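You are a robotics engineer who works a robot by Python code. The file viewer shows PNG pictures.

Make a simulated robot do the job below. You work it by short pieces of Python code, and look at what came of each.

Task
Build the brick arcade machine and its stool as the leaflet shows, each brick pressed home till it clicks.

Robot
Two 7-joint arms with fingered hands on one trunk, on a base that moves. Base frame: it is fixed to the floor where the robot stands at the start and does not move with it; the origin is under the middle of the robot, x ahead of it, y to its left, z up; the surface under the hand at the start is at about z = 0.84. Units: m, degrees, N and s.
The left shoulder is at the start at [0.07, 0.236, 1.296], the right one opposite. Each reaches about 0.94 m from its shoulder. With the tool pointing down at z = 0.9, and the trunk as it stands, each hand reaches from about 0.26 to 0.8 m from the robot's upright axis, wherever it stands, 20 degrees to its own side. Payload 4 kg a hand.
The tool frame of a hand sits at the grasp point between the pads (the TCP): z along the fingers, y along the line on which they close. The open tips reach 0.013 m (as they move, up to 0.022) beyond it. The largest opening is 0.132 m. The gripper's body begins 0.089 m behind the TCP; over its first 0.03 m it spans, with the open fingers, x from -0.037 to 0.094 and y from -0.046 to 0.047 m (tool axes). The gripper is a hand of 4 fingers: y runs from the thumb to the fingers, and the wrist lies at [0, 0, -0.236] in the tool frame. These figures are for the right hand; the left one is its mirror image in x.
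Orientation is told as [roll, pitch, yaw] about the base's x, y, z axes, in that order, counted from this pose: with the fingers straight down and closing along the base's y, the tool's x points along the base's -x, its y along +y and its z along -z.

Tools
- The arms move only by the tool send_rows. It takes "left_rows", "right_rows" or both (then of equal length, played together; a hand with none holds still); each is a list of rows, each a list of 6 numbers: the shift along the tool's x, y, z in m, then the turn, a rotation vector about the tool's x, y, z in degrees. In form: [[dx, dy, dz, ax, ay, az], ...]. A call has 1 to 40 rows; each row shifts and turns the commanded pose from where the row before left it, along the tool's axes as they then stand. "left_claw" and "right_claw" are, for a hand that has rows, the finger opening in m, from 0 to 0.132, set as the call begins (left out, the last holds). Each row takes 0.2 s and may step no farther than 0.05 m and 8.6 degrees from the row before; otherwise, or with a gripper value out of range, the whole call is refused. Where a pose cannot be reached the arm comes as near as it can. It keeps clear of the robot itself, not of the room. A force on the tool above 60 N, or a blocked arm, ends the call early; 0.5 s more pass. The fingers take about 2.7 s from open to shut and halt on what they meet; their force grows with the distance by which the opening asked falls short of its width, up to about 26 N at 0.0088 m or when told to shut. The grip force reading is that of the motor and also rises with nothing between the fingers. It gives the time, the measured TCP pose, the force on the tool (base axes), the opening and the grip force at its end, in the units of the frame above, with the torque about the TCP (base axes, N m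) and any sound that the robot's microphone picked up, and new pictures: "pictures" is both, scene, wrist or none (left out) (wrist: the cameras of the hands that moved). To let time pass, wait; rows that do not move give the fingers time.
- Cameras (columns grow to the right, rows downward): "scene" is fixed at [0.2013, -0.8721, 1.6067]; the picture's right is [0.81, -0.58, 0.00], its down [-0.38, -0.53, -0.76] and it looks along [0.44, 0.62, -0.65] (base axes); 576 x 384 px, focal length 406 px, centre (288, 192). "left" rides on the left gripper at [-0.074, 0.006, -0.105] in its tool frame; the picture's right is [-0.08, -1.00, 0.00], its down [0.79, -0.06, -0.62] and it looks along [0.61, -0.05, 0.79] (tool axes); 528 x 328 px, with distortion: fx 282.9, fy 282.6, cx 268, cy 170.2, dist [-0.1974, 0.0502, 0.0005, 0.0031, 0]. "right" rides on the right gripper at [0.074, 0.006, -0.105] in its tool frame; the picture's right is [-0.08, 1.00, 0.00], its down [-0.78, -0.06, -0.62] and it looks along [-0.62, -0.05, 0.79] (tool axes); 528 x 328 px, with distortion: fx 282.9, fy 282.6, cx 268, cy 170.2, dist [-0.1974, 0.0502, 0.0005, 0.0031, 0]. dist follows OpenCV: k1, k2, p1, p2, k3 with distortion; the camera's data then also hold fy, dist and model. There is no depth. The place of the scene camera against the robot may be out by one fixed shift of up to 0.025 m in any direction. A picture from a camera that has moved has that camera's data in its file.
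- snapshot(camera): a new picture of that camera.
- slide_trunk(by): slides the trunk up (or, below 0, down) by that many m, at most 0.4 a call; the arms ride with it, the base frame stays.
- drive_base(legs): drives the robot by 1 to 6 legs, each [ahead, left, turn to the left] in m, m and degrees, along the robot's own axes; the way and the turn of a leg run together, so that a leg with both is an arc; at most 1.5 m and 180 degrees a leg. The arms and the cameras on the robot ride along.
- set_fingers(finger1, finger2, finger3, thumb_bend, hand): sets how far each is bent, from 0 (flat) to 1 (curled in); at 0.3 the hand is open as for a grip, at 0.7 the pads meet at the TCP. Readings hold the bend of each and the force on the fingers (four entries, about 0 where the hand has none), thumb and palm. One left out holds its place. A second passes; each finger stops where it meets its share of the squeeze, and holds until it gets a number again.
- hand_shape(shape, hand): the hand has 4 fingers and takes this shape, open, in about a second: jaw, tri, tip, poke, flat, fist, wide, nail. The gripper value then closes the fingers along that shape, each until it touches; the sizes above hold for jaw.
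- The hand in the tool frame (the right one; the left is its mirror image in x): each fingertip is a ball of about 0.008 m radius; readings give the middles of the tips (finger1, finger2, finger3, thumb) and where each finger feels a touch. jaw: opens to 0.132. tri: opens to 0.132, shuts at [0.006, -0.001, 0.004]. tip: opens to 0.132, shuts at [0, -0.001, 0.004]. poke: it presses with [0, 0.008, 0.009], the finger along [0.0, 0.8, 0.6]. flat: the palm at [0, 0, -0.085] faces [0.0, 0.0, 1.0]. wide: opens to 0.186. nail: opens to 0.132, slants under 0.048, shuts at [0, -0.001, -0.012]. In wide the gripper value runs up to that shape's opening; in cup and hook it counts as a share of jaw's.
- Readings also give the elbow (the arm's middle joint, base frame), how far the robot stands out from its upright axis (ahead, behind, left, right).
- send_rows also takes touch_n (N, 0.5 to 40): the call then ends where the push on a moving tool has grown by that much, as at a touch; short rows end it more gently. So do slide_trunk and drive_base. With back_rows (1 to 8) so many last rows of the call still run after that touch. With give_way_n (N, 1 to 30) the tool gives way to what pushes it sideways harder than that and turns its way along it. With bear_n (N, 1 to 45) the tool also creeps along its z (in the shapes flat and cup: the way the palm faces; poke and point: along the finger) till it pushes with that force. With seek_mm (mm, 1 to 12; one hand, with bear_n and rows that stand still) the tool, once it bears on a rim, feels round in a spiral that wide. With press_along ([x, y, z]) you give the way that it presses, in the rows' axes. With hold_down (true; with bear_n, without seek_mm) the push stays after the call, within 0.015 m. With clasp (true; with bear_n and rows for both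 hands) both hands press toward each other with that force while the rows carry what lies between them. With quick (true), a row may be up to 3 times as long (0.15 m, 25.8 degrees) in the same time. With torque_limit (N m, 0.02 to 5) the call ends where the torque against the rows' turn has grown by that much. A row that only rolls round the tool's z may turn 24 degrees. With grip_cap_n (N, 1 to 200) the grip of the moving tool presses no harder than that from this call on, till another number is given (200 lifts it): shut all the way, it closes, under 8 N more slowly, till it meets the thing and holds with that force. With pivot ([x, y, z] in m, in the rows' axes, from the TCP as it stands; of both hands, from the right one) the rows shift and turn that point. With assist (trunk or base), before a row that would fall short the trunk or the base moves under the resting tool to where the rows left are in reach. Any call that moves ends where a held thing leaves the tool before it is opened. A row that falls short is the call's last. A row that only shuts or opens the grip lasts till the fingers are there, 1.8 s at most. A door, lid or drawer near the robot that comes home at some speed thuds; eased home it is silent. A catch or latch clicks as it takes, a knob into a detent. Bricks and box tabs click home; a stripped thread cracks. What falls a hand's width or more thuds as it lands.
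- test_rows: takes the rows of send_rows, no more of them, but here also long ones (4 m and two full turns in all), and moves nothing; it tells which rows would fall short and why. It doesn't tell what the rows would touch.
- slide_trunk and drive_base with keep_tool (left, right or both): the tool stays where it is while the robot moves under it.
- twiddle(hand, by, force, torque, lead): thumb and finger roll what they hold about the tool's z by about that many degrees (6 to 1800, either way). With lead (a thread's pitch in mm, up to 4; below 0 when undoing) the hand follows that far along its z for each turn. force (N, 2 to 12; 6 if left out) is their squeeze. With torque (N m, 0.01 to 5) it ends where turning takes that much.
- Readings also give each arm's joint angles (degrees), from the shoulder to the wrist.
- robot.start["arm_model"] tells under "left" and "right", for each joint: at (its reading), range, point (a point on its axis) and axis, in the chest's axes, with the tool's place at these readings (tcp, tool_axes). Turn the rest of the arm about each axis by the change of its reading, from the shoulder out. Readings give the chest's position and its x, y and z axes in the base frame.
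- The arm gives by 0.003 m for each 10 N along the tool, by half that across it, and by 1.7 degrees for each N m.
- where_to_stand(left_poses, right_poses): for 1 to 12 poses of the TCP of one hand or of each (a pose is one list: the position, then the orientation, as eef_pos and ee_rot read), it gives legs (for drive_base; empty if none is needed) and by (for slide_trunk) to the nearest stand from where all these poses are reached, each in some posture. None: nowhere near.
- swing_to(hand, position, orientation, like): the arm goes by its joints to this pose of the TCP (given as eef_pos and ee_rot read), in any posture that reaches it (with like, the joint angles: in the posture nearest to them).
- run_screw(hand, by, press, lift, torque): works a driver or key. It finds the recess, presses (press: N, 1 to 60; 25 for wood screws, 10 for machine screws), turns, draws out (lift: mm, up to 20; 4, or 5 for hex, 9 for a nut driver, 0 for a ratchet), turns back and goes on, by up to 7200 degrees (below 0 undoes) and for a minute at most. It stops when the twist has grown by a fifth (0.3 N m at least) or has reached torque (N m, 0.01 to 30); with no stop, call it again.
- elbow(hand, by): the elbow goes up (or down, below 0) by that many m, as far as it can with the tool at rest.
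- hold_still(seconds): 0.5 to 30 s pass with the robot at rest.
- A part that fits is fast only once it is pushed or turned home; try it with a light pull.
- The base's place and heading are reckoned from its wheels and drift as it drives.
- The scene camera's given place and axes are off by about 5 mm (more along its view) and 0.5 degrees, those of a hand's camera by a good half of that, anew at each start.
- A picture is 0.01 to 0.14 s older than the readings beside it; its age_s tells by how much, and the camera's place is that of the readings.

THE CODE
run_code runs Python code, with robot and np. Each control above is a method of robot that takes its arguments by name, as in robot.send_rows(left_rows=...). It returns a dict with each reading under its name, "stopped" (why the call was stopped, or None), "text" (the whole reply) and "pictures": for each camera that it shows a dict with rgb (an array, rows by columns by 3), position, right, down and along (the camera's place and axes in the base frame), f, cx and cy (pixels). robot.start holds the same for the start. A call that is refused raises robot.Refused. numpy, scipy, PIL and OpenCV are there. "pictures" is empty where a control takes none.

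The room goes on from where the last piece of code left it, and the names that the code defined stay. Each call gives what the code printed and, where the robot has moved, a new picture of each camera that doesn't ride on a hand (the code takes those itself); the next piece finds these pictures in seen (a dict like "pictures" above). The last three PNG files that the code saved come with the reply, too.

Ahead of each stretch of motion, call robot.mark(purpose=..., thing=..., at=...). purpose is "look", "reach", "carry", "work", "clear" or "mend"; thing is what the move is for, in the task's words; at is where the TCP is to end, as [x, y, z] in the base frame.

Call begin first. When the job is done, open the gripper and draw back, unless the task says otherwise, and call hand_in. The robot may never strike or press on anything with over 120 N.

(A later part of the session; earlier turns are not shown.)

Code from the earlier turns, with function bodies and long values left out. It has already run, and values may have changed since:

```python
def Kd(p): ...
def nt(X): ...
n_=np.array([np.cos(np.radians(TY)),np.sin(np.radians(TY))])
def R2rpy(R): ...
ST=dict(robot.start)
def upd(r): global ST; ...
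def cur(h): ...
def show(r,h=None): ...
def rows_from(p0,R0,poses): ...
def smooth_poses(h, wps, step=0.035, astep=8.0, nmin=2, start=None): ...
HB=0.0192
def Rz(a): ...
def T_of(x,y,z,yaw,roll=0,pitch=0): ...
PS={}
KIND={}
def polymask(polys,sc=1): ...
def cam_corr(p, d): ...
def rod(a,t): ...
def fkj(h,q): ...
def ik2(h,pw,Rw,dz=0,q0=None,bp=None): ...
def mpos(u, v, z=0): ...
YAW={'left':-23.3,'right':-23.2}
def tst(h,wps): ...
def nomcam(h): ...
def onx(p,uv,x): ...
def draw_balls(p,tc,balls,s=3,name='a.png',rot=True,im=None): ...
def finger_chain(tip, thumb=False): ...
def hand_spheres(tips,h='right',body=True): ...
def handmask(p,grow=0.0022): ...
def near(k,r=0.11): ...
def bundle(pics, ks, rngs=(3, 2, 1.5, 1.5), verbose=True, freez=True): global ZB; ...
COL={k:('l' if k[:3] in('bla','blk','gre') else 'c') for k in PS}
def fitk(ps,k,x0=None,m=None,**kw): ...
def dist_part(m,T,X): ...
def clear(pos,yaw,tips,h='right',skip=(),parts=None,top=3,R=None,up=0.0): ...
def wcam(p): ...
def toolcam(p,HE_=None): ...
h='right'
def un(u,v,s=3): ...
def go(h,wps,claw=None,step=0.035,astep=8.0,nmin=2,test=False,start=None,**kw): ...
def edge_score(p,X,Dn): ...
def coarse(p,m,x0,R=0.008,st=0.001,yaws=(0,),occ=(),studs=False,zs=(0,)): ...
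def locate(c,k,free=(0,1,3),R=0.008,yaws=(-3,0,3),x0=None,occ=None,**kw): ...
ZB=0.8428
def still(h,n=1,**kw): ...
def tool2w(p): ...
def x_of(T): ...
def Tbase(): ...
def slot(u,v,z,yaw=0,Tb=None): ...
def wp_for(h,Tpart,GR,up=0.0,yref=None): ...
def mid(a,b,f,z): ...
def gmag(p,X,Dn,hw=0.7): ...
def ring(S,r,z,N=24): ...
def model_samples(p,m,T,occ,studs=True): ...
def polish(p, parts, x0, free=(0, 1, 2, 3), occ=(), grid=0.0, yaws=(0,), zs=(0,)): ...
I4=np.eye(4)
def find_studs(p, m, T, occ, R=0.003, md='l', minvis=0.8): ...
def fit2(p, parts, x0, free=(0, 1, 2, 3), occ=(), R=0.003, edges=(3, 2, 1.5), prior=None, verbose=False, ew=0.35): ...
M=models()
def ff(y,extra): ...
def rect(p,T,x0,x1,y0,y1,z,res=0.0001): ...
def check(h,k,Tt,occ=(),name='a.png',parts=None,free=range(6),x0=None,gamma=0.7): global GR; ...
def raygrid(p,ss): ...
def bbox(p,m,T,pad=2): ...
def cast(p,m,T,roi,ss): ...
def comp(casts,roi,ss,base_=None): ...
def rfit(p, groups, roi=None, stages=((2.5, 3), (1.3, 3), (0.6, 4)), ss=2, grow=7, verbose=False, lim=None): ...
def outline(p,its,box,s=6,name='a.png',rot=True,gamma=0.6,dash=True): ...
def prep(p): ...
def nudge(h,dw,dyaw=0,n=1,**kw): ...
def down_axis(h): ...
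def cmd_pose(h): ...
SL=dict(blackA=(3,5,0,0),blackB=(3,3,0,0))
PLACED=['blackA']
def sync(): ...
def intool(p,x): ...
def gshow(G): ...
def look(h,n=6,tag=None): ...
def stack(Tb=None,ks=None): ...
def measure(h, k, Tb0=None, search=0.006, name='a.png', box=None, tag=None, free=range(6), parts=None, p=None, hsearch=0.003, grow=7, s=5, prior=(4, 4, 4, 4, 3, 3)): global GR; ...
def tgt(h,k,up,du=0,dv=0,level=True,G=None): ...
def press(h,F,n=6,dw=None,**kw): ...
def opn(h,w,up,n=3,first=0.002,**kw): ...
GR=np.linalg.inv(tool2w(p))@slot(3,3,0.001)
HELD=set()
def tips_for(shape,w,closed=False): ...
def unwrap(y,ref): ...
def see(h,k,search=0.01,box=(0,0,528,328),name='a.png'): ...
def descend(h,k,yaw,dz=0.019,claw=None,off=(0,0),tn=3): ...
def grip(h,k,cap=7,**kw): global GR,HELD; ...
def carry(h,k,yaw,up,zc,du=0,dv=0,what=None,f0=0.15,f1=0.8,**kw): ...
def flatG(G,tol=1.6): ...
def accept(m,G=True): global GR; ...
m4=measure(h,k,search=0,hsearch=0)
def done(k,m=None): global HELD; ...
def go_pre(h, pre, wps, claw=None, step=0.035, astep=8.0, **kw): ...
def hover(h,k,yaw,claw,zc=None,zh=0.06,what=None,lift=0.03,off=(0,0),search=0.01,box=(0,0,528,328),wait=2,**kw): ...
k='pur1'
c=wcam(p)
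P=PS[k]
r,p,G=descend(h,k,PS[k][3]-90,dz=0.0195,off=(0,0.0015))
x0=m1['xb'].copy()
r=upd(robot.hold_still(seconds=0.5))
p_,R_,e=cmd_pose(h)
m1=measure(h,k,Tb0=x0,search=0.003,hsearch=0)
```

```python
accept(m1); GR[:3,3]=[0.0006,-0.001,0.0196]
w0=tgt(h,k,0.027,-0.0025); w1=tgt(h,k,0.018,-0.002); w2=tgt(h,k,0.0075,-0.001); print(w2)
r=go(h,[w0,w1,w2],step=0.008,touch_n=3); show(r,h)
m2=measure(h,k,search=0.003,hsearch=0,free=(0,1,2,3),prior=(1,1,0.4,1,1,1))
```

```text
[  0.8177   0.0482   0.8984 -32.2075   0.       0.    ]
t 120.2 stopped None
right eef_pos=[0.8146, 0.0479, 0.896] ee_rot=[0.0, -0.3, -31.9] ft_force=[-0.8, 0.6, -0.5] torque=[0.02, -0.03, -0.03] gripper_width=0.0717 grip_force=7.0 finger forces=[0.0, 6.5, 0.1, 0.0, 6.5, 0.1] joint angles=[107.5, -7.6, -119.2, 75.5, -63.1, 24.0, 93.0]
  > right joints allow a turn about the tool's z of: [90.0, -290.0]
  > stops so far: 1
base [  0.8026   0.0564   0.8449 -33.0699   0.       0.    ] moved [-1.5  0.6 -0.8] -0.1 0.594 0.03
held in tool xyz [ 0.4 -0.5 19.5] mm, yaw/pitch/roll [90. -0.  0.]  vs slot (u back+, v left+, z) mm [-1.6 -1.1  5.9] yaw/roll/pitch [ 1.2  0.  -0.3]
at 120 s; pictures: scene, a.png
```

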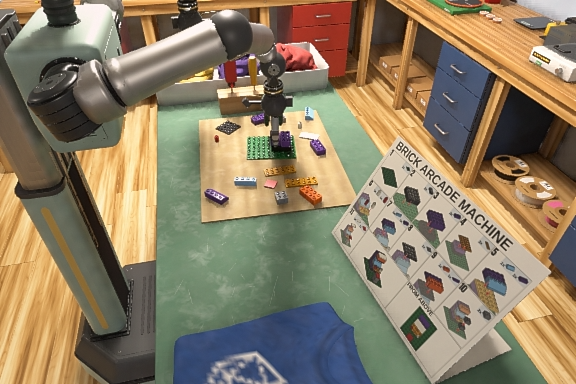

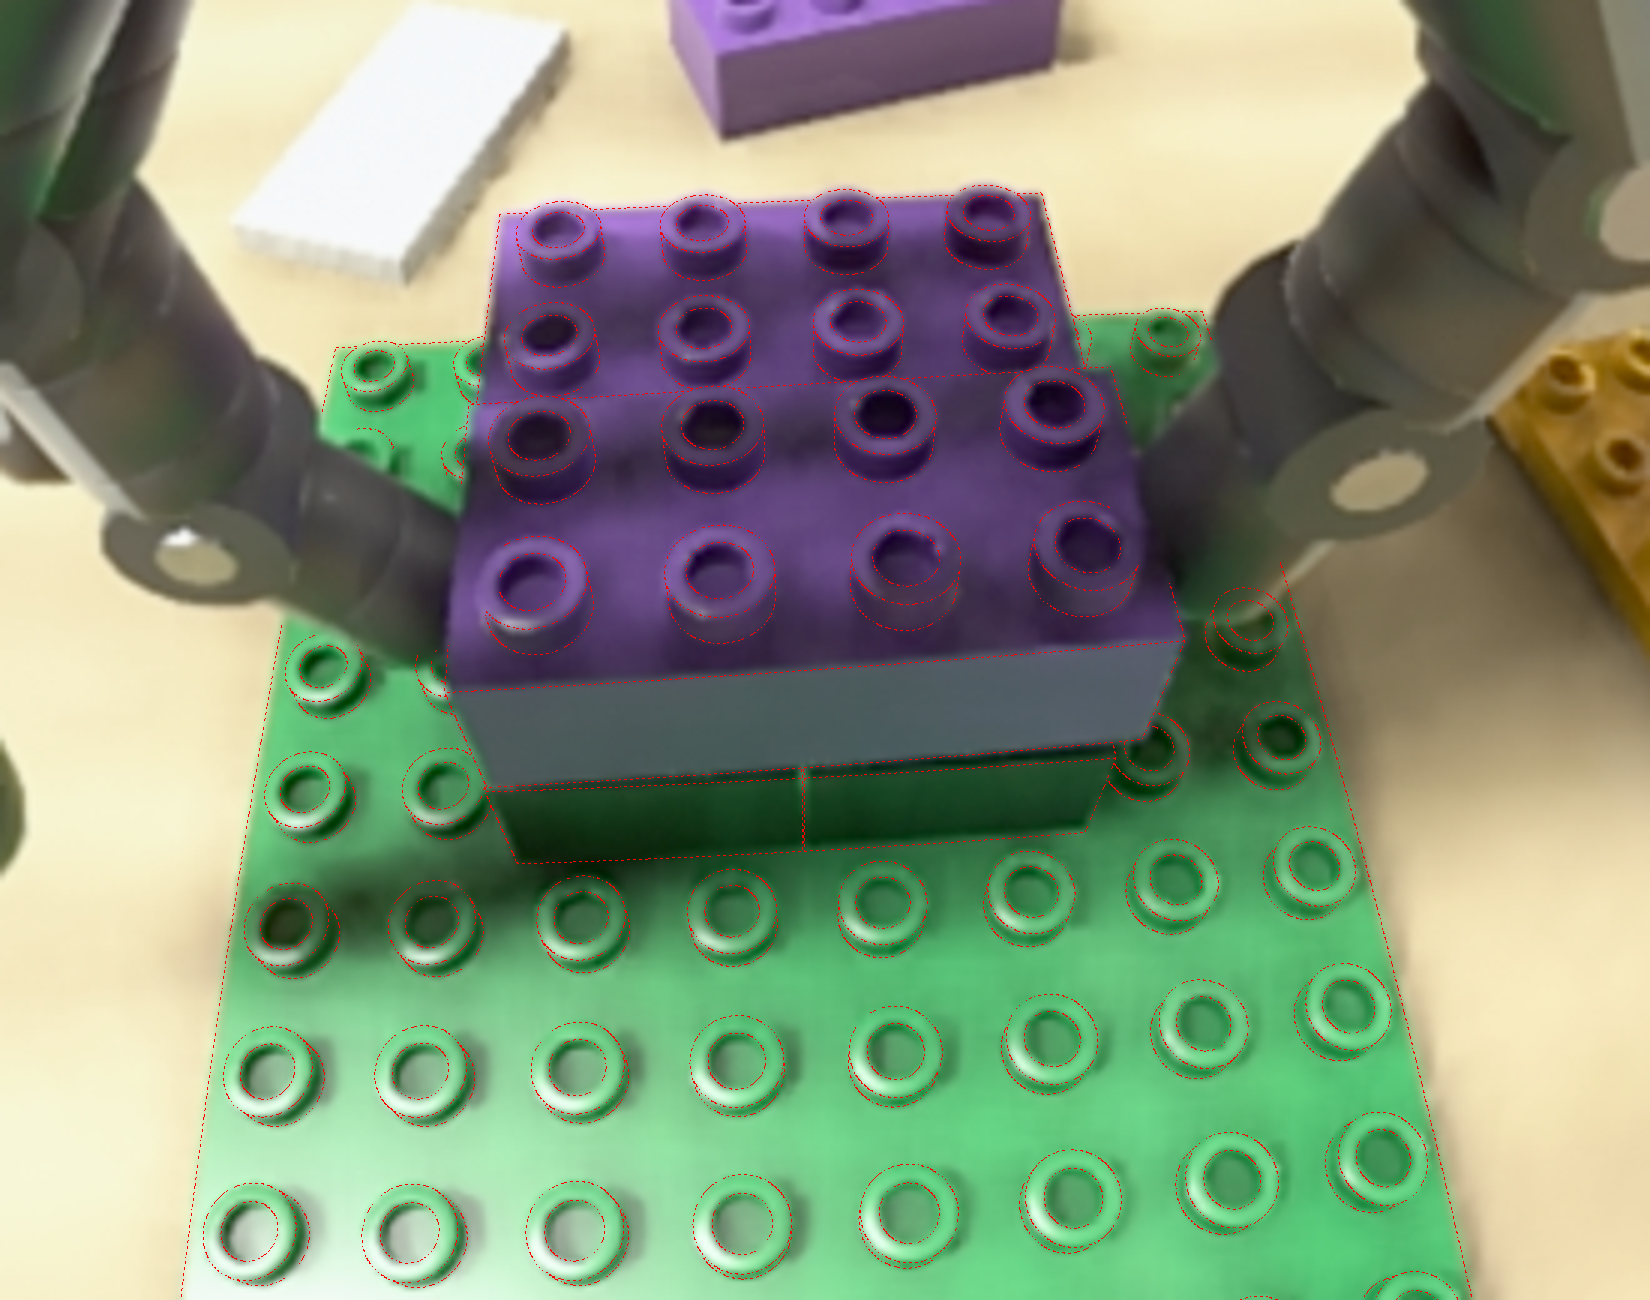

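```python
def trim(h,m,du=0,dv=0,z=None,gain=1.0):
    d=m['d']; Rb=Rz(m['xb'][3]); dw=Rb@np.array([du-d[0],dv-d[1],0 if z is None else z-d[2]])*gain; dy=0 if M[KIND[k]]['rnd'] else -d[3]
    off=m['xk'][:3]-m['p']['tcp']; dw=dw+off-Rz(dy)@off
    r=nudge(h,dw,dy); show(r,h); return r
accept(m2); r=trim(h,m2,z=0.0063)
m3=measure(h,k,search=0,hsearch=0,free=(0,1,2,3),prior=(1,1,0.4,1,1,1),name='b.png',s=4); accept(m3)
d=m3['d']; assert abs(d[0])<0.001 and abs(d[1])<0.001 and abs(d[3])<0.9
robot.mark(purpose='work',thing='press the purple brick home',at=[*cur(h)[0][:2],float(cur(h)[0][2]-0.007)])
r=press(h,25,8,[-d[0],-d[1],0],grip_cap_n=26)
m4=measure(h,k,search=0,hsearch=0)
```

```text
t 120.9 stopped None
right eef_pos=[0.8183, 0.0468, 0.8958] ee_rot=[-0.1, -0.3, -33.2] ft_force=[-0.4, 0.5, -0.1] torque=[-0.03, -0.01, 0.0] gripper_width=0.0717 grip_force=7.0 finger forces=[0.0, 6.5, 0.0, 0.0, 6.4, 0.0] joint angles=[108.1, -8.2, -120.2, 75.0, -62.3, 25.1, 94.6]
  > right joints allow a turn about the tool's z of: [90.0, -290.0]
  > stops so far: 1
base [  0.8043   0.0552   0.8449 -33.0316   0.       0.    ] moved [ 1.8 -1.2 -0. ] 0.04 0.588 0.03
held in tool xyz [ 0.6 -0.6 19.5] mm, yaw/pitch/roll [90. -0. -0.]  vs slot (u back+, v left+, z) mm [-0.2 -0.   5.9] yaw/roll/pitch [-0.1 -0.1 -0.3]
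t 122.6 stopped None
right eef_pos=[0.8181, 0.0489, 0.8874] ee_rot=[0.0, -0.7, -33.3] ft_force=[-4.1, -1.8, 23.4] torque=[-0.13, 0.11, 0.08] gripper_width=0.0564 grip_force=25.8 finger forces=[0.0, 26.1, 0.0, 0.0, 29.6, 0.0] joint angles=[106.9, -8.7, -120.7, 73.9, -62.0, 24.4, 94.2]
  > right joints allow a turn about the tool's z of: [90.0, -290.0]
  > heard: click
  > stops so far: 1
mean [-2.59, -1.47, 18.59] [[0.0232, 0.0786, 0.0032], [-0.0002, 0.036, 0.0041], [-0.0229, 0.0786, 0.0041], [-0.0003, -0.0385, 0.0031]]
base [  0.8036   0.0576   0.8445 -33.1662   0.       0.    ] moved [-0.7  2.4 -0.4] -0.13 0.584 0.07
held in tool xyz [ 0.7 -0.9 17.5] mm, yaw/pitch/roll [89.5  0.6  0.5]  vs slot (u back+, v left+, z) mm [ 0.4 -0.2 -0.2] yaw/roll/pitch [-0.6 -0.6 -0.2]
at 123 s; pictures: scene, b.png, a.png
```

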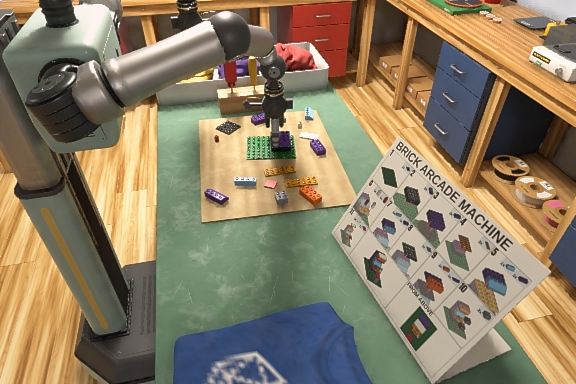

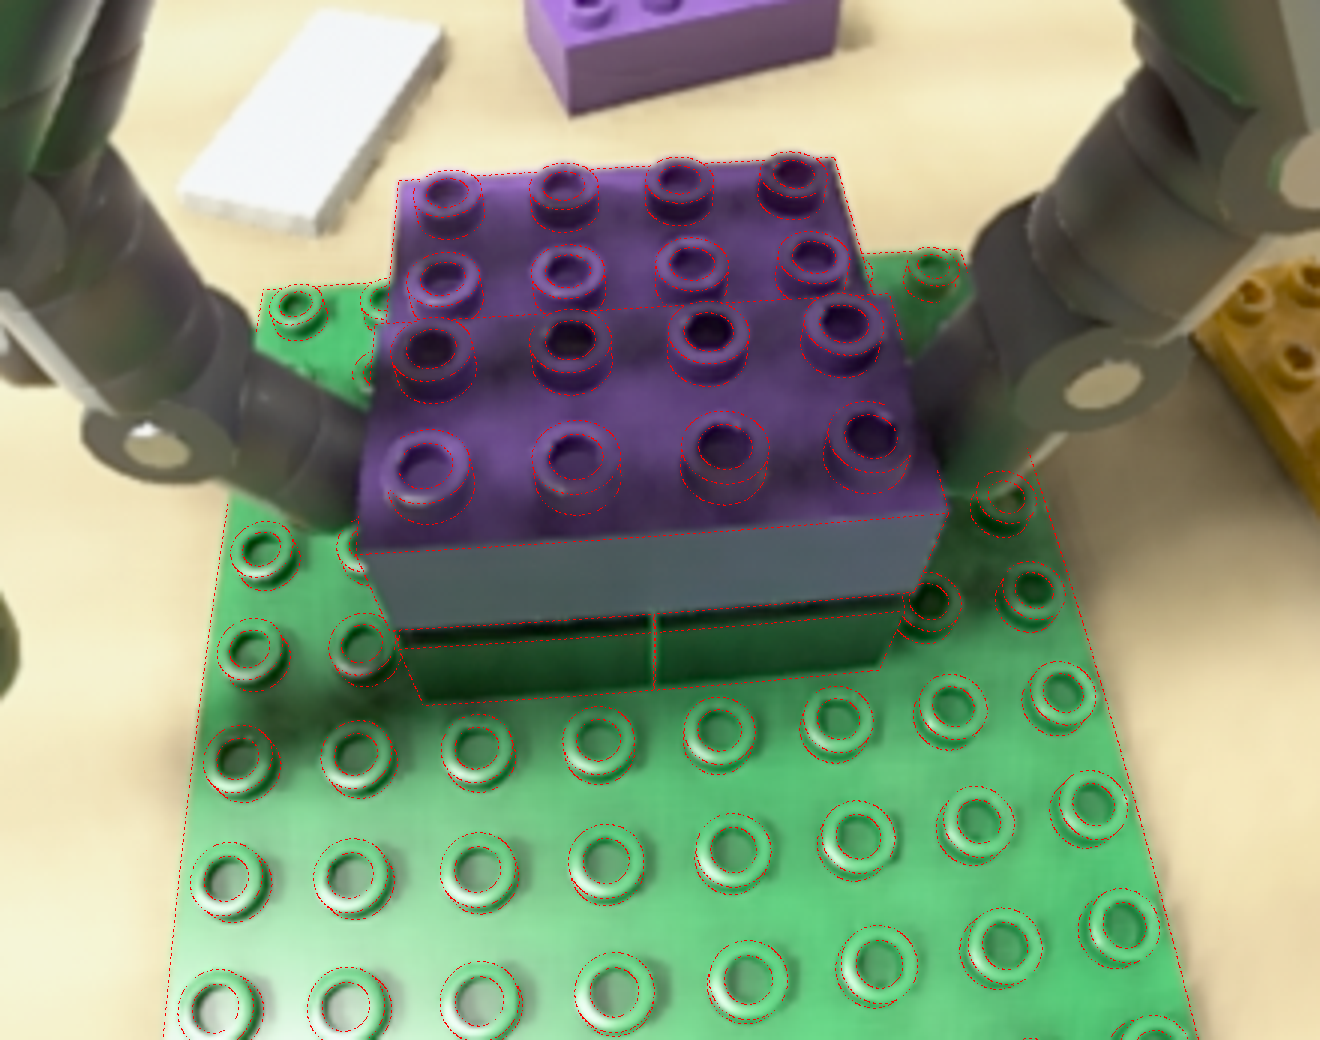

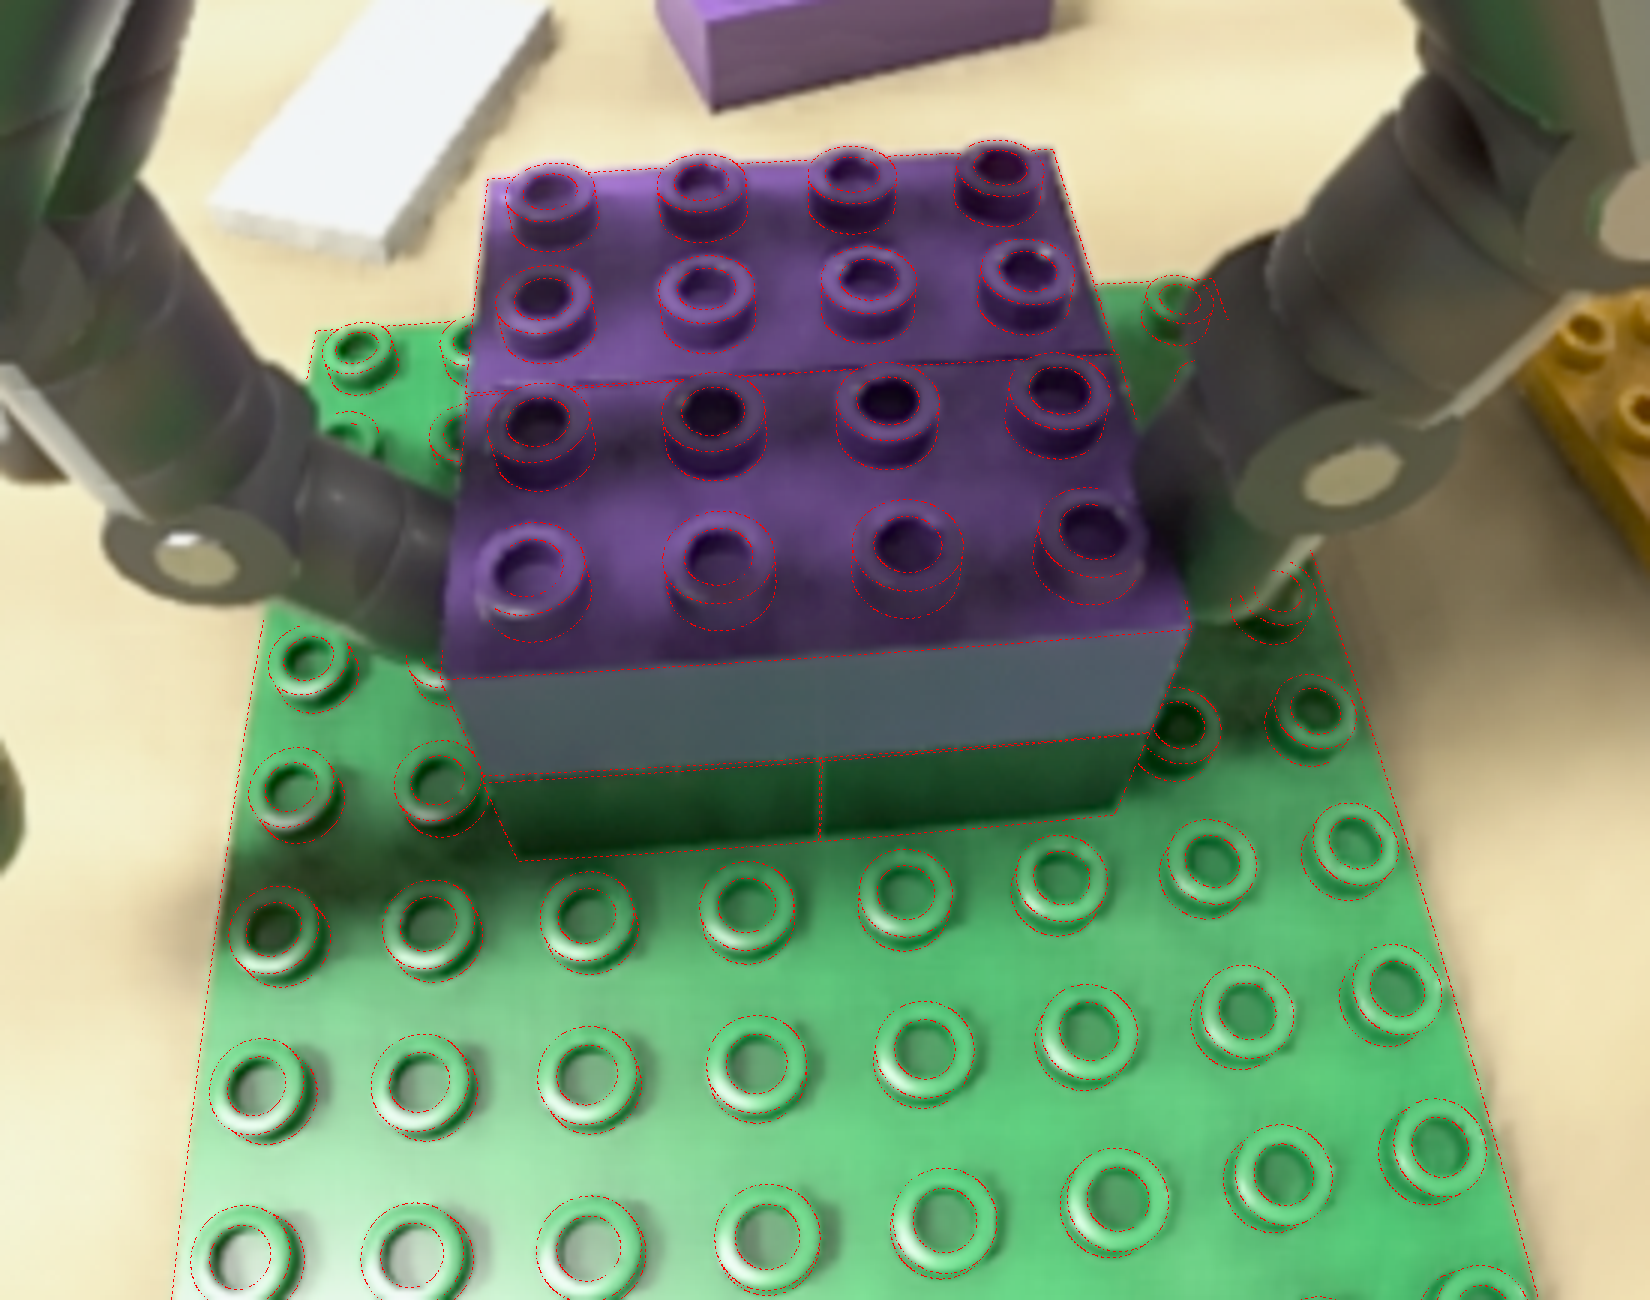

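```python
def release(h,w,keep=0.0012,what=None):
    p=cur(h)[0]; un=max(0,p[2]-cmd_pose(h)[0][2]-keep); d=np.array(down_axis(h))
    robot.mark(purpose='clear',thing=what or 'let go',at=[float(p[0]),float(p[1]),float(p[2]+0.03)])
    r=upd(robot.send_rows(**{h+'_rows':[[float(v) for v in -d*un]+[0,0,0]]}))
    r=still(h,1,claw=w); show(r,h); print(r[h+'_fingertips']); return r
done(k,m4)
r=release(h,0.085,what='purple 2x4 brick')
mm=measure(h,None,search=0.003,name='b.png',s=3); accept(mm,False)
SL.update(yel1=(4,3,2*HB,0),yel2=(4,5,2*HB,0))
k='yel1'; PS[k][:2]+=[-0.004,0.001]; P=PS[k]
for y in (90,-90): print(round(P[3]+y),clear(np.r_[P[:2],ZB+0.0135],P[3]+y,tips_for('tip',0.108),skip=[k],up=0.04))
p=hover(h,k,P[3]-90,0.108,what='yellow 2x6 plate',wait=0,lift=0.035,zh=0.05)
```

```text
t 125.4 stopped None
right eef_pos=[0.8209, 0.0468, 0.8901] ee_rot=[0.0, -0.3, -33.2] ft_force=[0.9, 0.2, 0.6] torque=[0.01, 0.0, 0.02] gripper_width=0.0847 grip_force=0.0 finger forces=[0.1, 0.0, 0.1, 0.0, 0.1, 0.0] joint angles=[107.1, -8.5, -120.4, 74.0, -62.3, 24.5, 94.0]
  > right joints allow a turn about the tool's z of: [90.0, -290.0]
  > stops so far: 1
[[0.0228, 0.1011, -0.0112], [0.0004, 0.0491, 0.0047], [-0.0226, 0.101, -0.0109], [0.0004, -0.0515, 0.0042]]
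base [  0.8067   0.0558   0.8459 -33.2273   0.       0.    ] moved [ 3.1 -1.8  1.4] -0.06 0.602 0.03
69 [(np.float64(-3.0), 'blue14', 0, 2), (np.float64(28.3), 'redt', 1, 2), (np.float64(44.0), 'yel2', 3, 2)]
-111 [(np.float64(23.9), 'blue14', 3, 1), (np.float64(28.4), 'redt', 3, 2), (np.float64(31.2), 'yel2', 2, 2)]
t 128.5 stopped None
right eef_pos=[0.7518, -0.066, 0.8917] ee_rot=[-0.3, -0.2, -110.9] ft_force=[0.0, -0.3, 0.5] torque=[-0.06, 0.02, -0.01] gripper_width=0.1068 grip_force=0.0 finger forces=[0.0, 0.0, 0.0, 0.1, 0.1, 0.0] joint angles=[101.7, 15.9, -108.7, 93.4, -74.1, 10.3, 164.7]
  > right joints allow a turn about the tool's z of: [10.0, -350.0]
  > stops so far: 1
yel1 edge [  0.7543  -0.0653   0.8428 -22.4613] render [  0.7546  -0.0648   0.8441 -22.4544] moved [3.5 1.4 1.3] 0.401 0.02
    in tool xyz [ 2.3  2.4 47.6] mm, yaw/pitch/roll [88.4 -0.3  0.2]
at 128 s; pictures: scene, b.png, a.png
```

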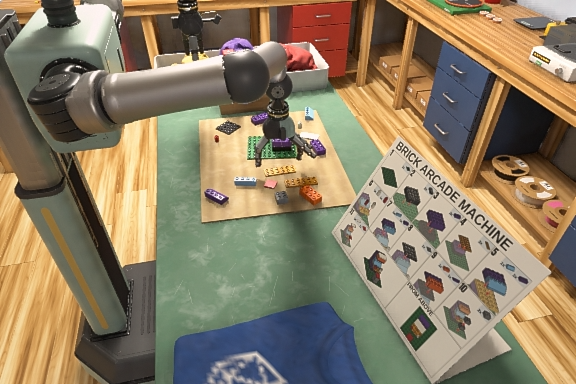

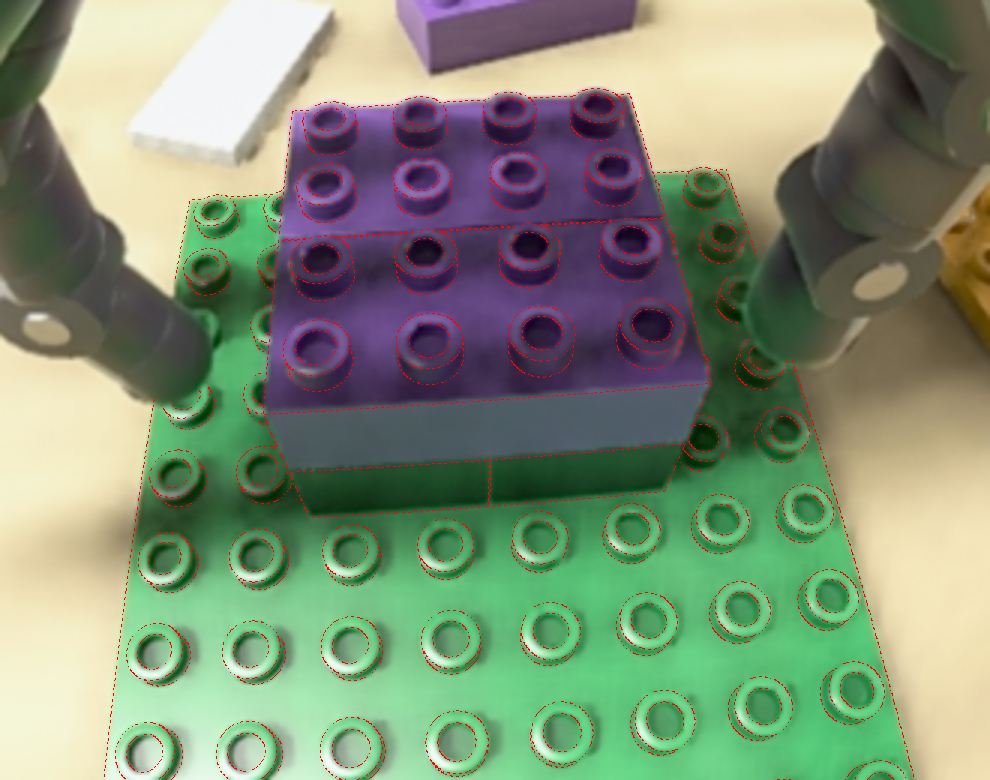

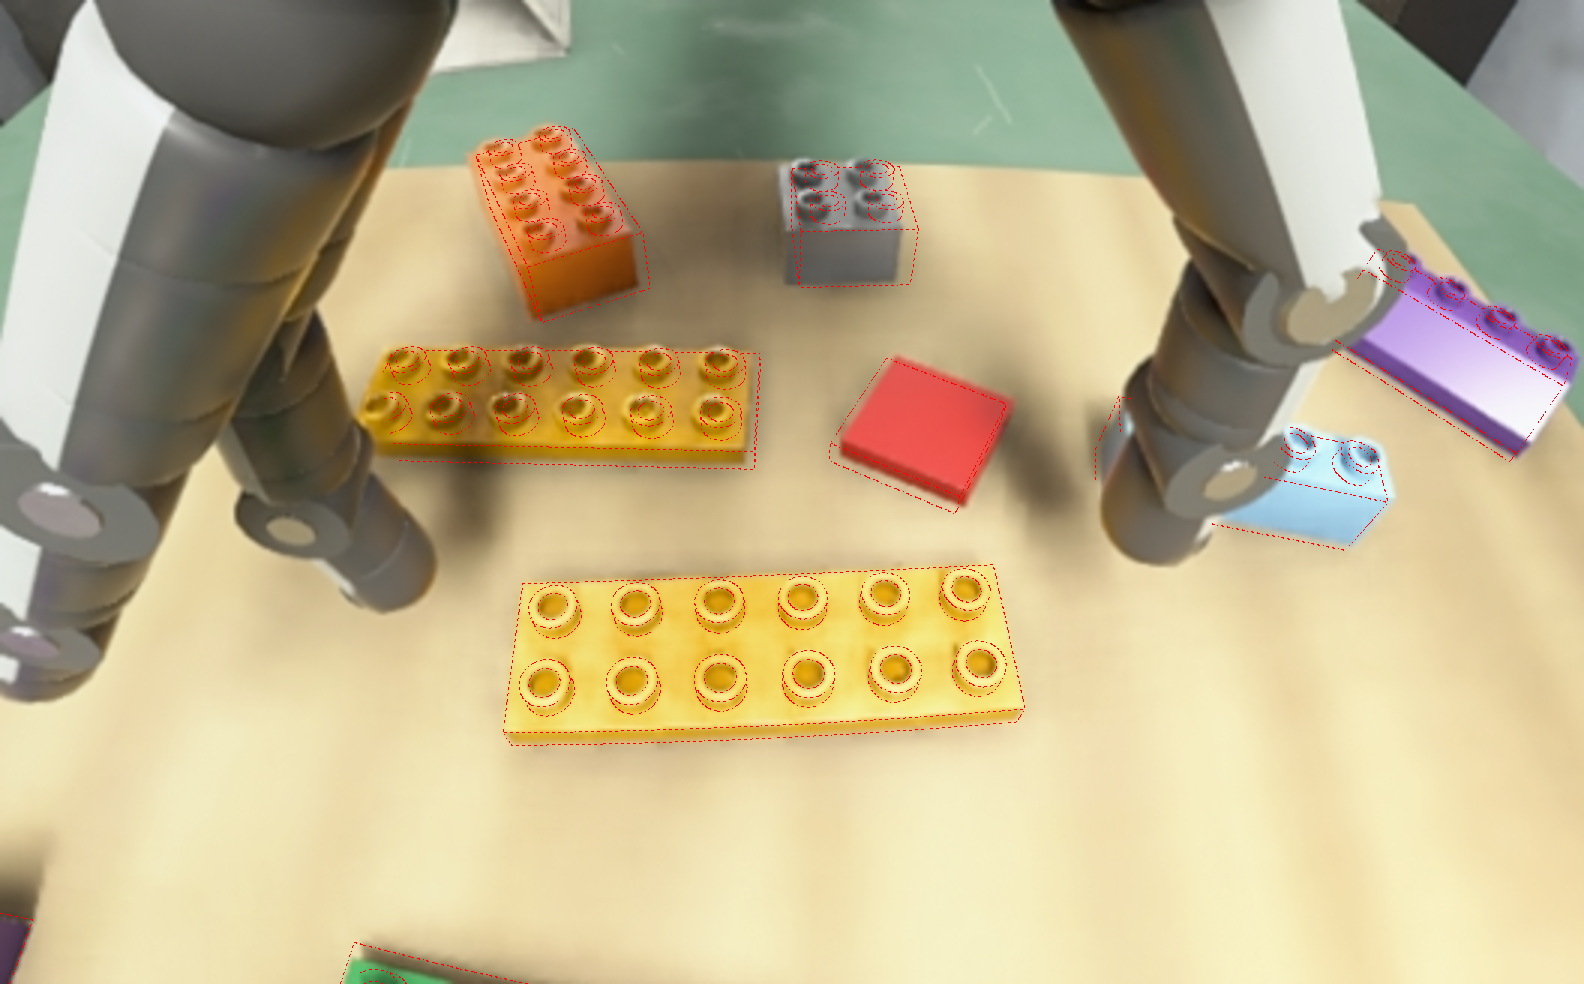

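```python
PS[k][:3]=[0.7545,-0.0650,0.8437]
r,p,G=descend(h,k,PS[k][3]-90,dz=0.0165,off=(0,0.001)); print(r['right_fingertips'])
```

```text
t 130.3 stopped None
right eef_pos=[0.7546, -0.0645, 0.862] ee_rot=[0.2, -0.1, -112.5] ft_force=[0.0, 0.8, -0.2] torque=[-0.02, -0.02, 0.01] gripper_width=0.1068 grip_force=0.1 finger forces=[0.1, 0.1, 0.0, 0.0, 0.0, 0.0] joint angles=[99.2, 14.8, -110.7, 91.8, -71.3, 7.9, 165.8]
  > right joints allow a turn about the tool's z of: [10.0, -350.0]
  > stops so far: 1
yel1 edge [  0.7541  -0.0656   0.8437 -22.5828] render [  0.7545  -0.0649   0.845  -22.5705] moved [-0.   0.1  1.3] 0.424 0.03
    in tool xyz [-0.4 -0.  17. ] mm, yaw/pitch/roll [89.9  0.2  0.1]
[[0.0223, 0.1032, -0.0129], [0.0002, 0.0619, 0.0046], [-0.0226, 0.101, -0.0109], [-0.0002, -0.0629, 0.0033]]
at 130 s; pictures: scene, b.png
```

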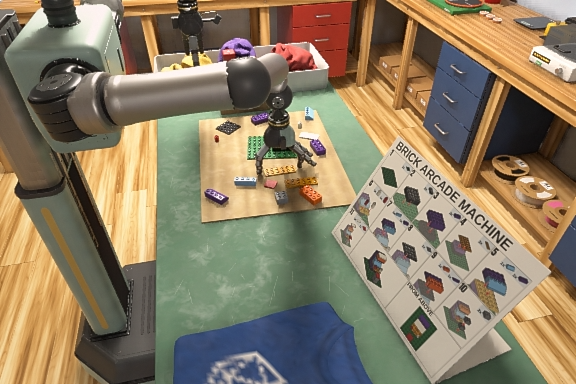

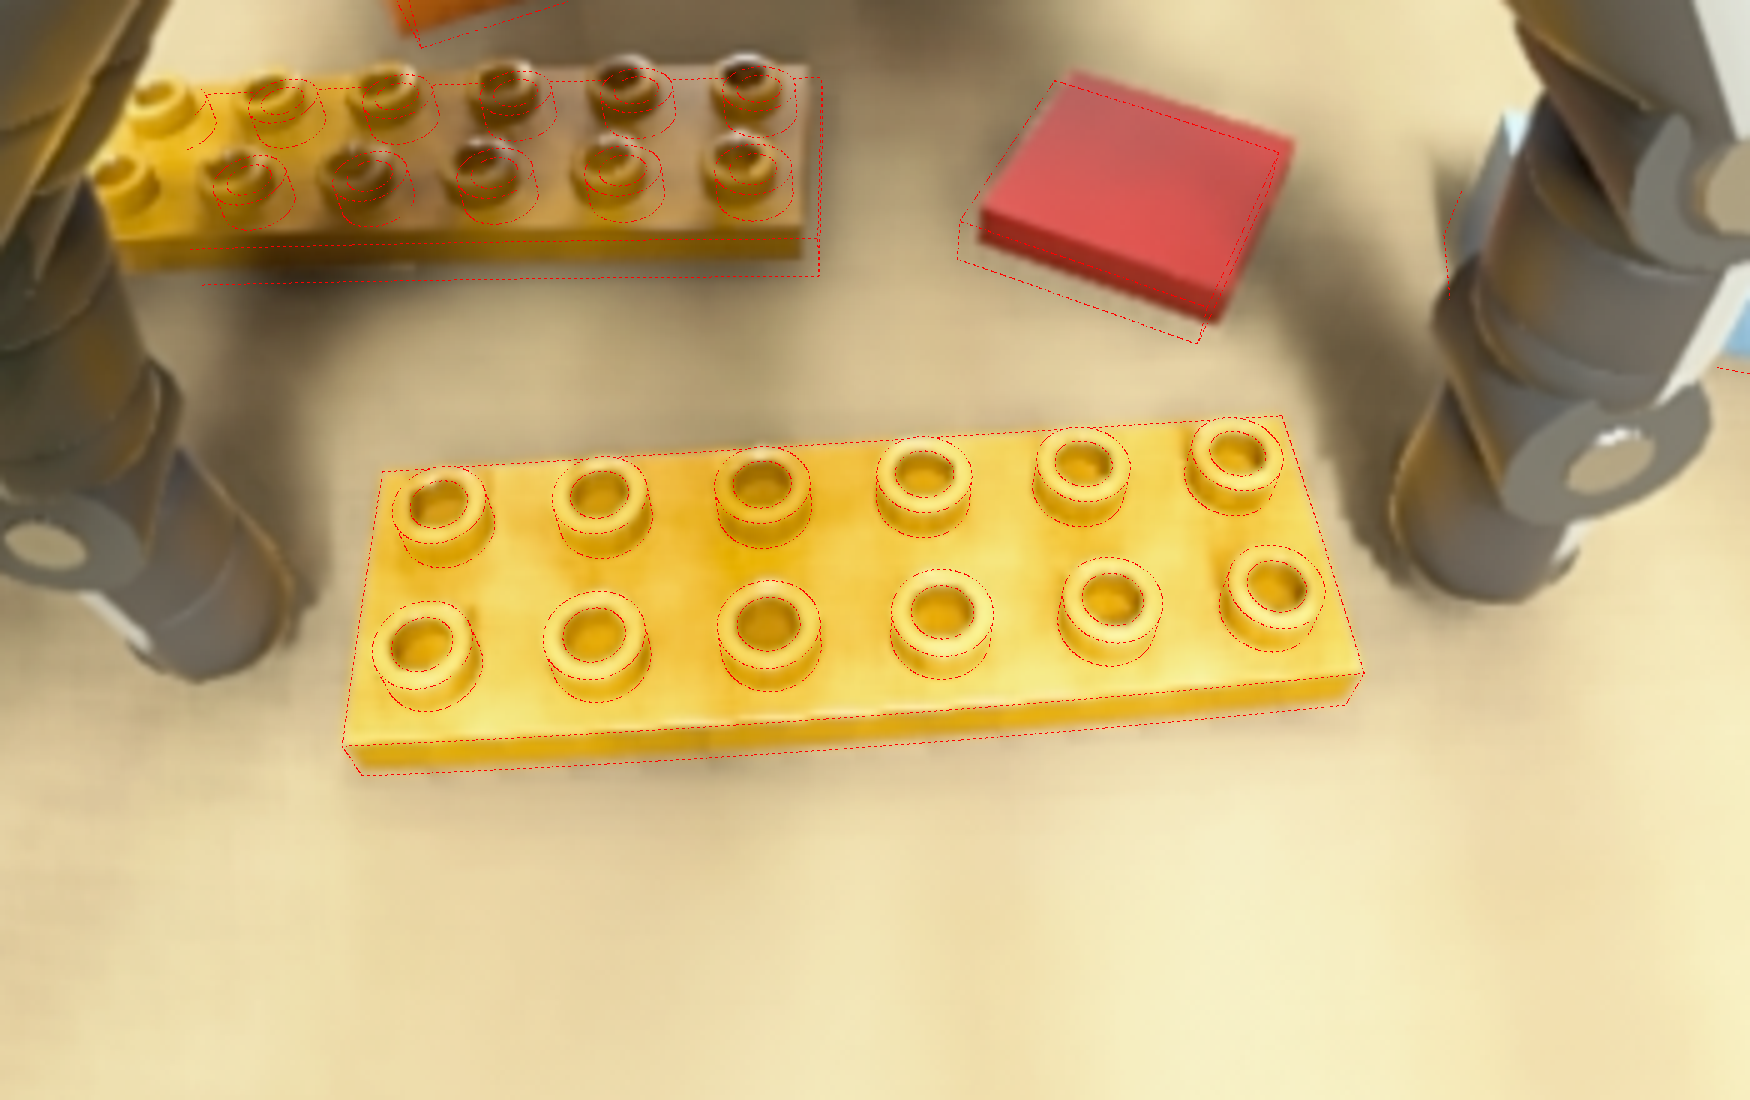

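```python
r=press(h,3,4)
r=grip(h,k,cap=4,bear_n=3); print(r.get('right_touch'))
```

```text
t 131.3 stopped None
right eef_pos=[0.756, -0.063, 0.8595] ee_rot=[0.1, -0.1, -112.5] ft_force=[0.2, -0.3, 3.6] torque=[-0.02, 0.02, 0.0] gripper_width=0.1071 grip_force=0.1 finger forces=[0.0, 0.0, 0.0, 0.0, 0.1, 0.0] joint angles=[98.8, 14.7, -110.8, 91.4, -71.2, 7.8, 165.6]
  > right joints allow a turn about the tool's z of: [10.0, -350.0]
  > stops so far: 1
mean [0.16, 0.07, 1.03] [[0.0223, 0.1032, -0.0129], [0.0002, 0.0619, 0.0046], [-0.0226, 0.101, -0.0109], [-0.0002, -0.0629, 0.0033]]
t 132.0 stopped None
right eef_pos=[0.7561, -0.0629, 0.8596] ee_rot=[0.1, -0.1, -112.5] ft_force=[0.2, 0.3, 3.5] torque=[-0.02, 0.03, 0.0] gripper_width=0.0978 grip_force=0.1 finger forces=[0.1, 0.2, 0.0, 0.0, 0.2, 0.0] joint angles=[98.8, 14.7, -110.8, 91.3, -71.2, 7.9, 165.6]
  > right joints allow a turn about the tool's z of: [10.0, -350.0]
  > stops so far: 1
[[0.0223, 0.1032, -0.0129], [0.0003, 0.056, 0.005], [-0.0226, 0.101, -0.0109], [0.0001, -0.0577, 0.0035]]
gripped in tool xyz [-0.8 -0.2 14.4] mm, yaw/pitch/roll [90.   0.1  0.1] 0.436
[None, [-0.0004, 0.0588, 0.014], None, None]
at 132 s; pictures: scene, b.png
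```

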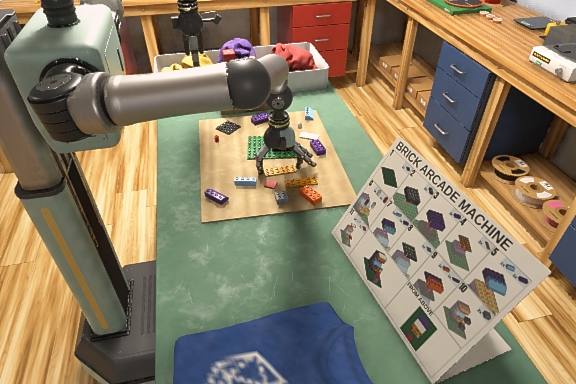

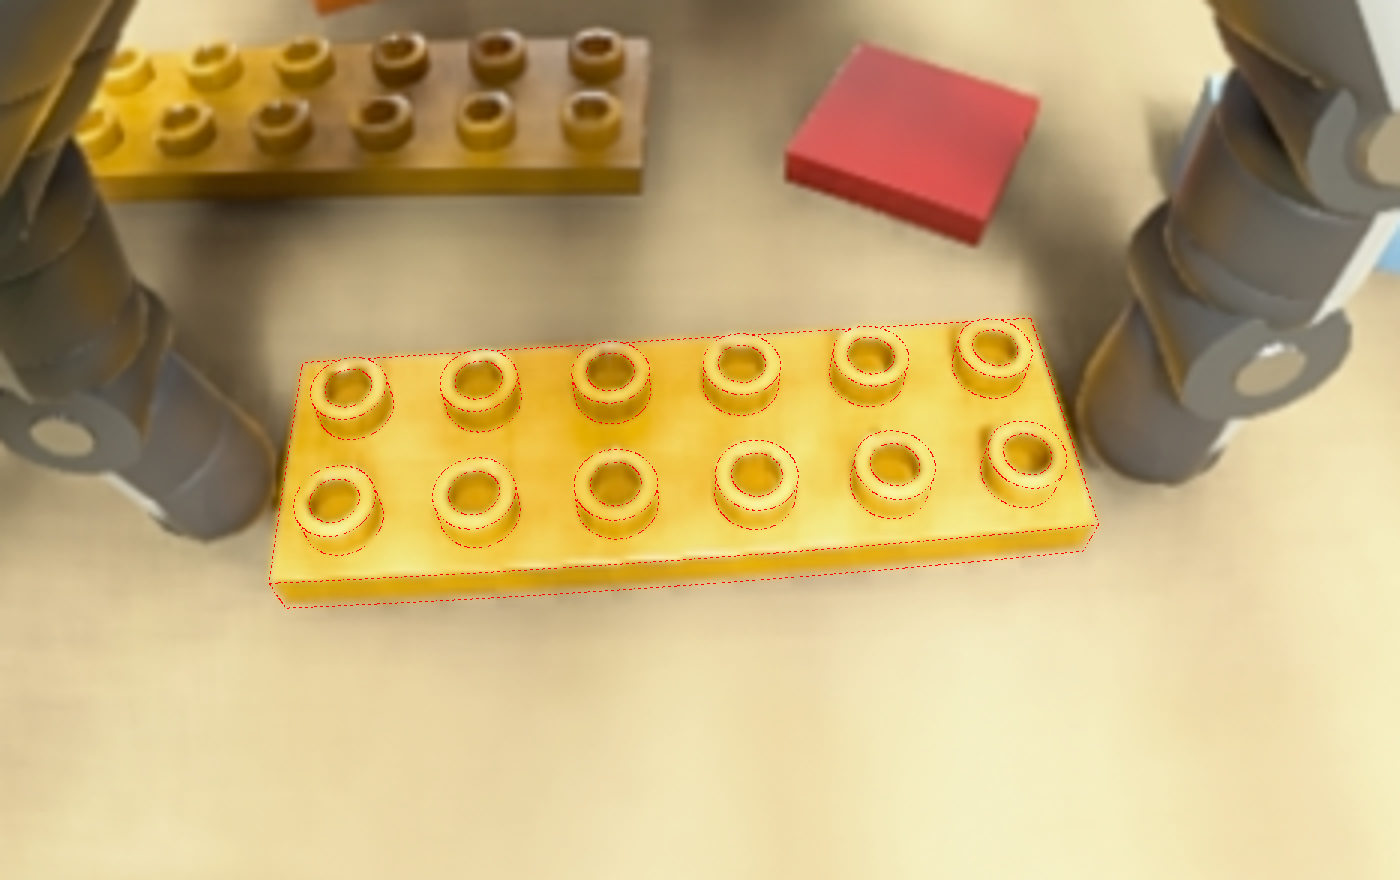

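```python
def grip(h,k,cap=7,n=1,claw=0.0,**kw):
    global GR,HELD
    r=still(h,n,claw=claw,grip_cap_n=cap,**kw); show(r,h); print(r[h+'_fingertips'],r.get(h+'_touch')); HELD={k}
    p=look(h,tag='gripped '+k); c=wcam(p); m=M[KIND[k]]
    x=polish(c,[(m,I4,COL[k])],PS[k],free=(0,1,3),grid=0.003)[0]
    X,info=rfit(c,[dict(x=x,free=(0,1,2) if m['rnd'] else (0,1,2,3),parts=[(m,I4)],prior=[10,10,1.0,6,3,3])],stages=((1.5,2),(0.7,3)),grow=4); GR=intool(p,X[0]); print('gripped',gshow(GR),info['rel'])
    outline(c,[(m,T_of(*X[0]))],(90,40,440,260),4,'b.png',gamma=0.8); return r
r=grip(h,k,cap=4,n=4,claw=None,bear_n=3)
```

```text
t 133.3 stopped None
right eef_pos=[0.7543, -0.0629, 0.8619] ee_rot=[0.3, -0.1, -112.5] ft_force=[0.5, -1.6, 3.5] torque=[-0.02, -0.05, 0.04] gripper_width=0.0766 grip_force=4.2 finger forces=[0.1, 5.3, 0.0, 0.0, 2.2, 0.1] joint angles=[99.0, 14.9, -110.7, 91.7, -71.3, 7.7, 165.8]
  > right joints allow a turn about the tool's z of: [10.0, -350.0]
  > stops so far: 1
[[0.0226, 0.0972, -0.0085], [0.0009, 0.0435, 0.0049], [-0.0235, 0.0969, -0.0071], [0.0009, -0.0506, 0.0042]] [None, [-0.0013, 0.044, 0.0114], None, [0.0007, -0.0495, 0.008]]
gripped in tool xyz [-0.5 -3.  16.3] mm, yaw/pitch/roll [90.   0.3  0.1] 0.454
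at 133 s; pictures: scene, b.png
```

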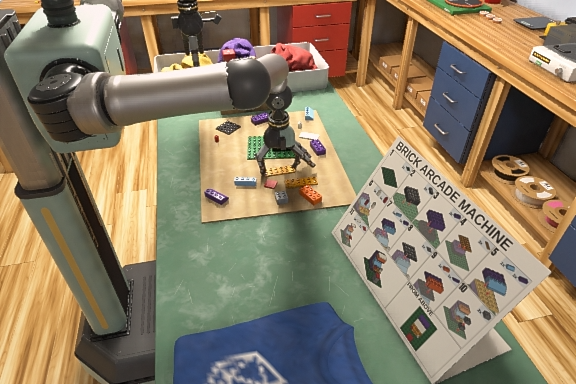

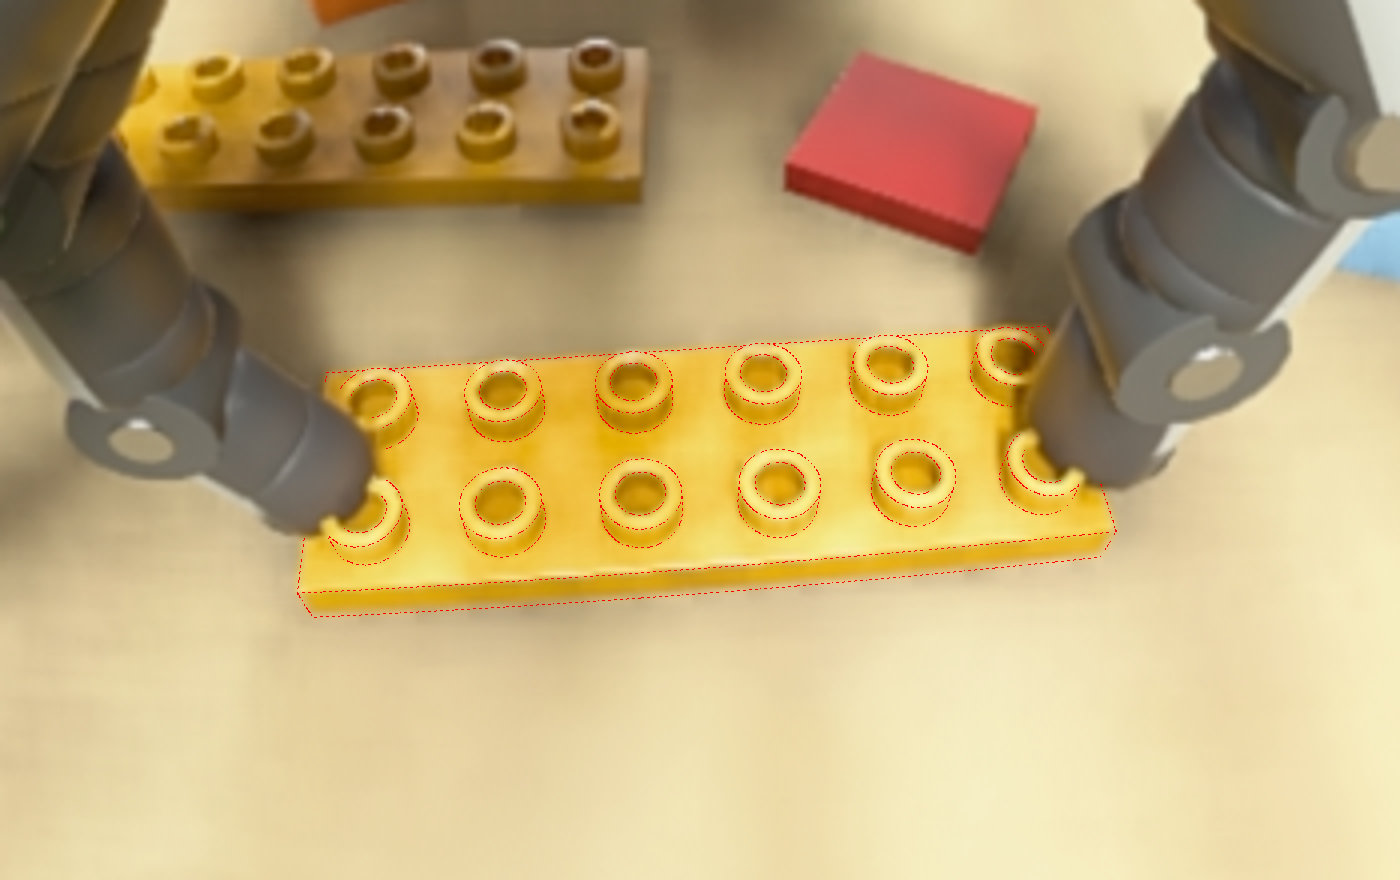

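```python
Ts=slot(*SL[k]); robot.mark(purpose='carry',thing='yellow 2x6 plate',at=[float(Ts[0,3]),float(Ts[1,3]),float(Ts[2,3]+0.016)])
d=np.array(down_axis(h)); r=upd(robot.send_rows(right_rows=[[float(v) for v in -d*u]+[0,0,0] for u in (0.005,0.006,0.004)])); show(r,h); print(r['right_fingertips'],r.get('right_touch'))
def inhand(h,k,name='a.png',x0=None,s=5):
    p=look(h,tag='in hand '+k); c=wcam(p); m=M[KIND[k]]; x=x_of(tool2w(p)@GR) if x0 is None else x0
    x=polish(c,[(m,I4,COL[k])],x,free=(0,1,2,3),grid=0.003,zs=(-0.004,-0.002,0,0.002))[0]
    X,info=rfit(c,[dict(x=x,free=(0,1,2,4,5) if m['rnd'] else range(6),parts=[(m,I4)],prior=[10,10,10,6,6,6])],stages=((2,3),(1.2,2),(0.7,3)),grow=4); G=intool(p,X[0]); print('in hand',gshow(G),info['rel'],info['last'],'z over board',round(X[0][2]-ZB,4))
    outline(c,[(m,T_of(*X[0]))],(90,40,440,260),s,name,gamma=0.8); return p,G
p,G=inhand(h,k)
```

```text
t 134.3 stopped None
right eef_pos=[0.7554, -0.0654, 0.8746] ee_rot=[0.2, -0.1, -112.5] ft_force=[-0.4, 0.0, -0.2] torque=[0.01, -0.02, 0.04] gripper_width=0.0682 grip_force=4.1 finger forces=[0.0, 1.9, 0.0, 0.1, 2.2, 0.0] joint angles=[100.1, 15.1, -109.7, 92.2, -72.5, 8.7, 165.9]
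  > right joints allow a turn about the tool's z of: [10.0, -350.0]
  > stops so far: 1
[[0.0227, 0.0908, -0.0025], [0.0003, 0.039, 0.0046], [-0.0225, 0.091, -0.0027], [-0.0001, -0.0476, 0.0041]] [None, [0.0004, 0.039, 0.0143], None, [0.0021, -0.0515, 0.0131]]
in hand in tool xyz [ 0.6 -8.5 20.8] mm, yaw/pitch/roll [88.9 -3.7  0.6] 0.512 0.04 z over board 0.0109
at 134 s; pictures: scene, a.png
```

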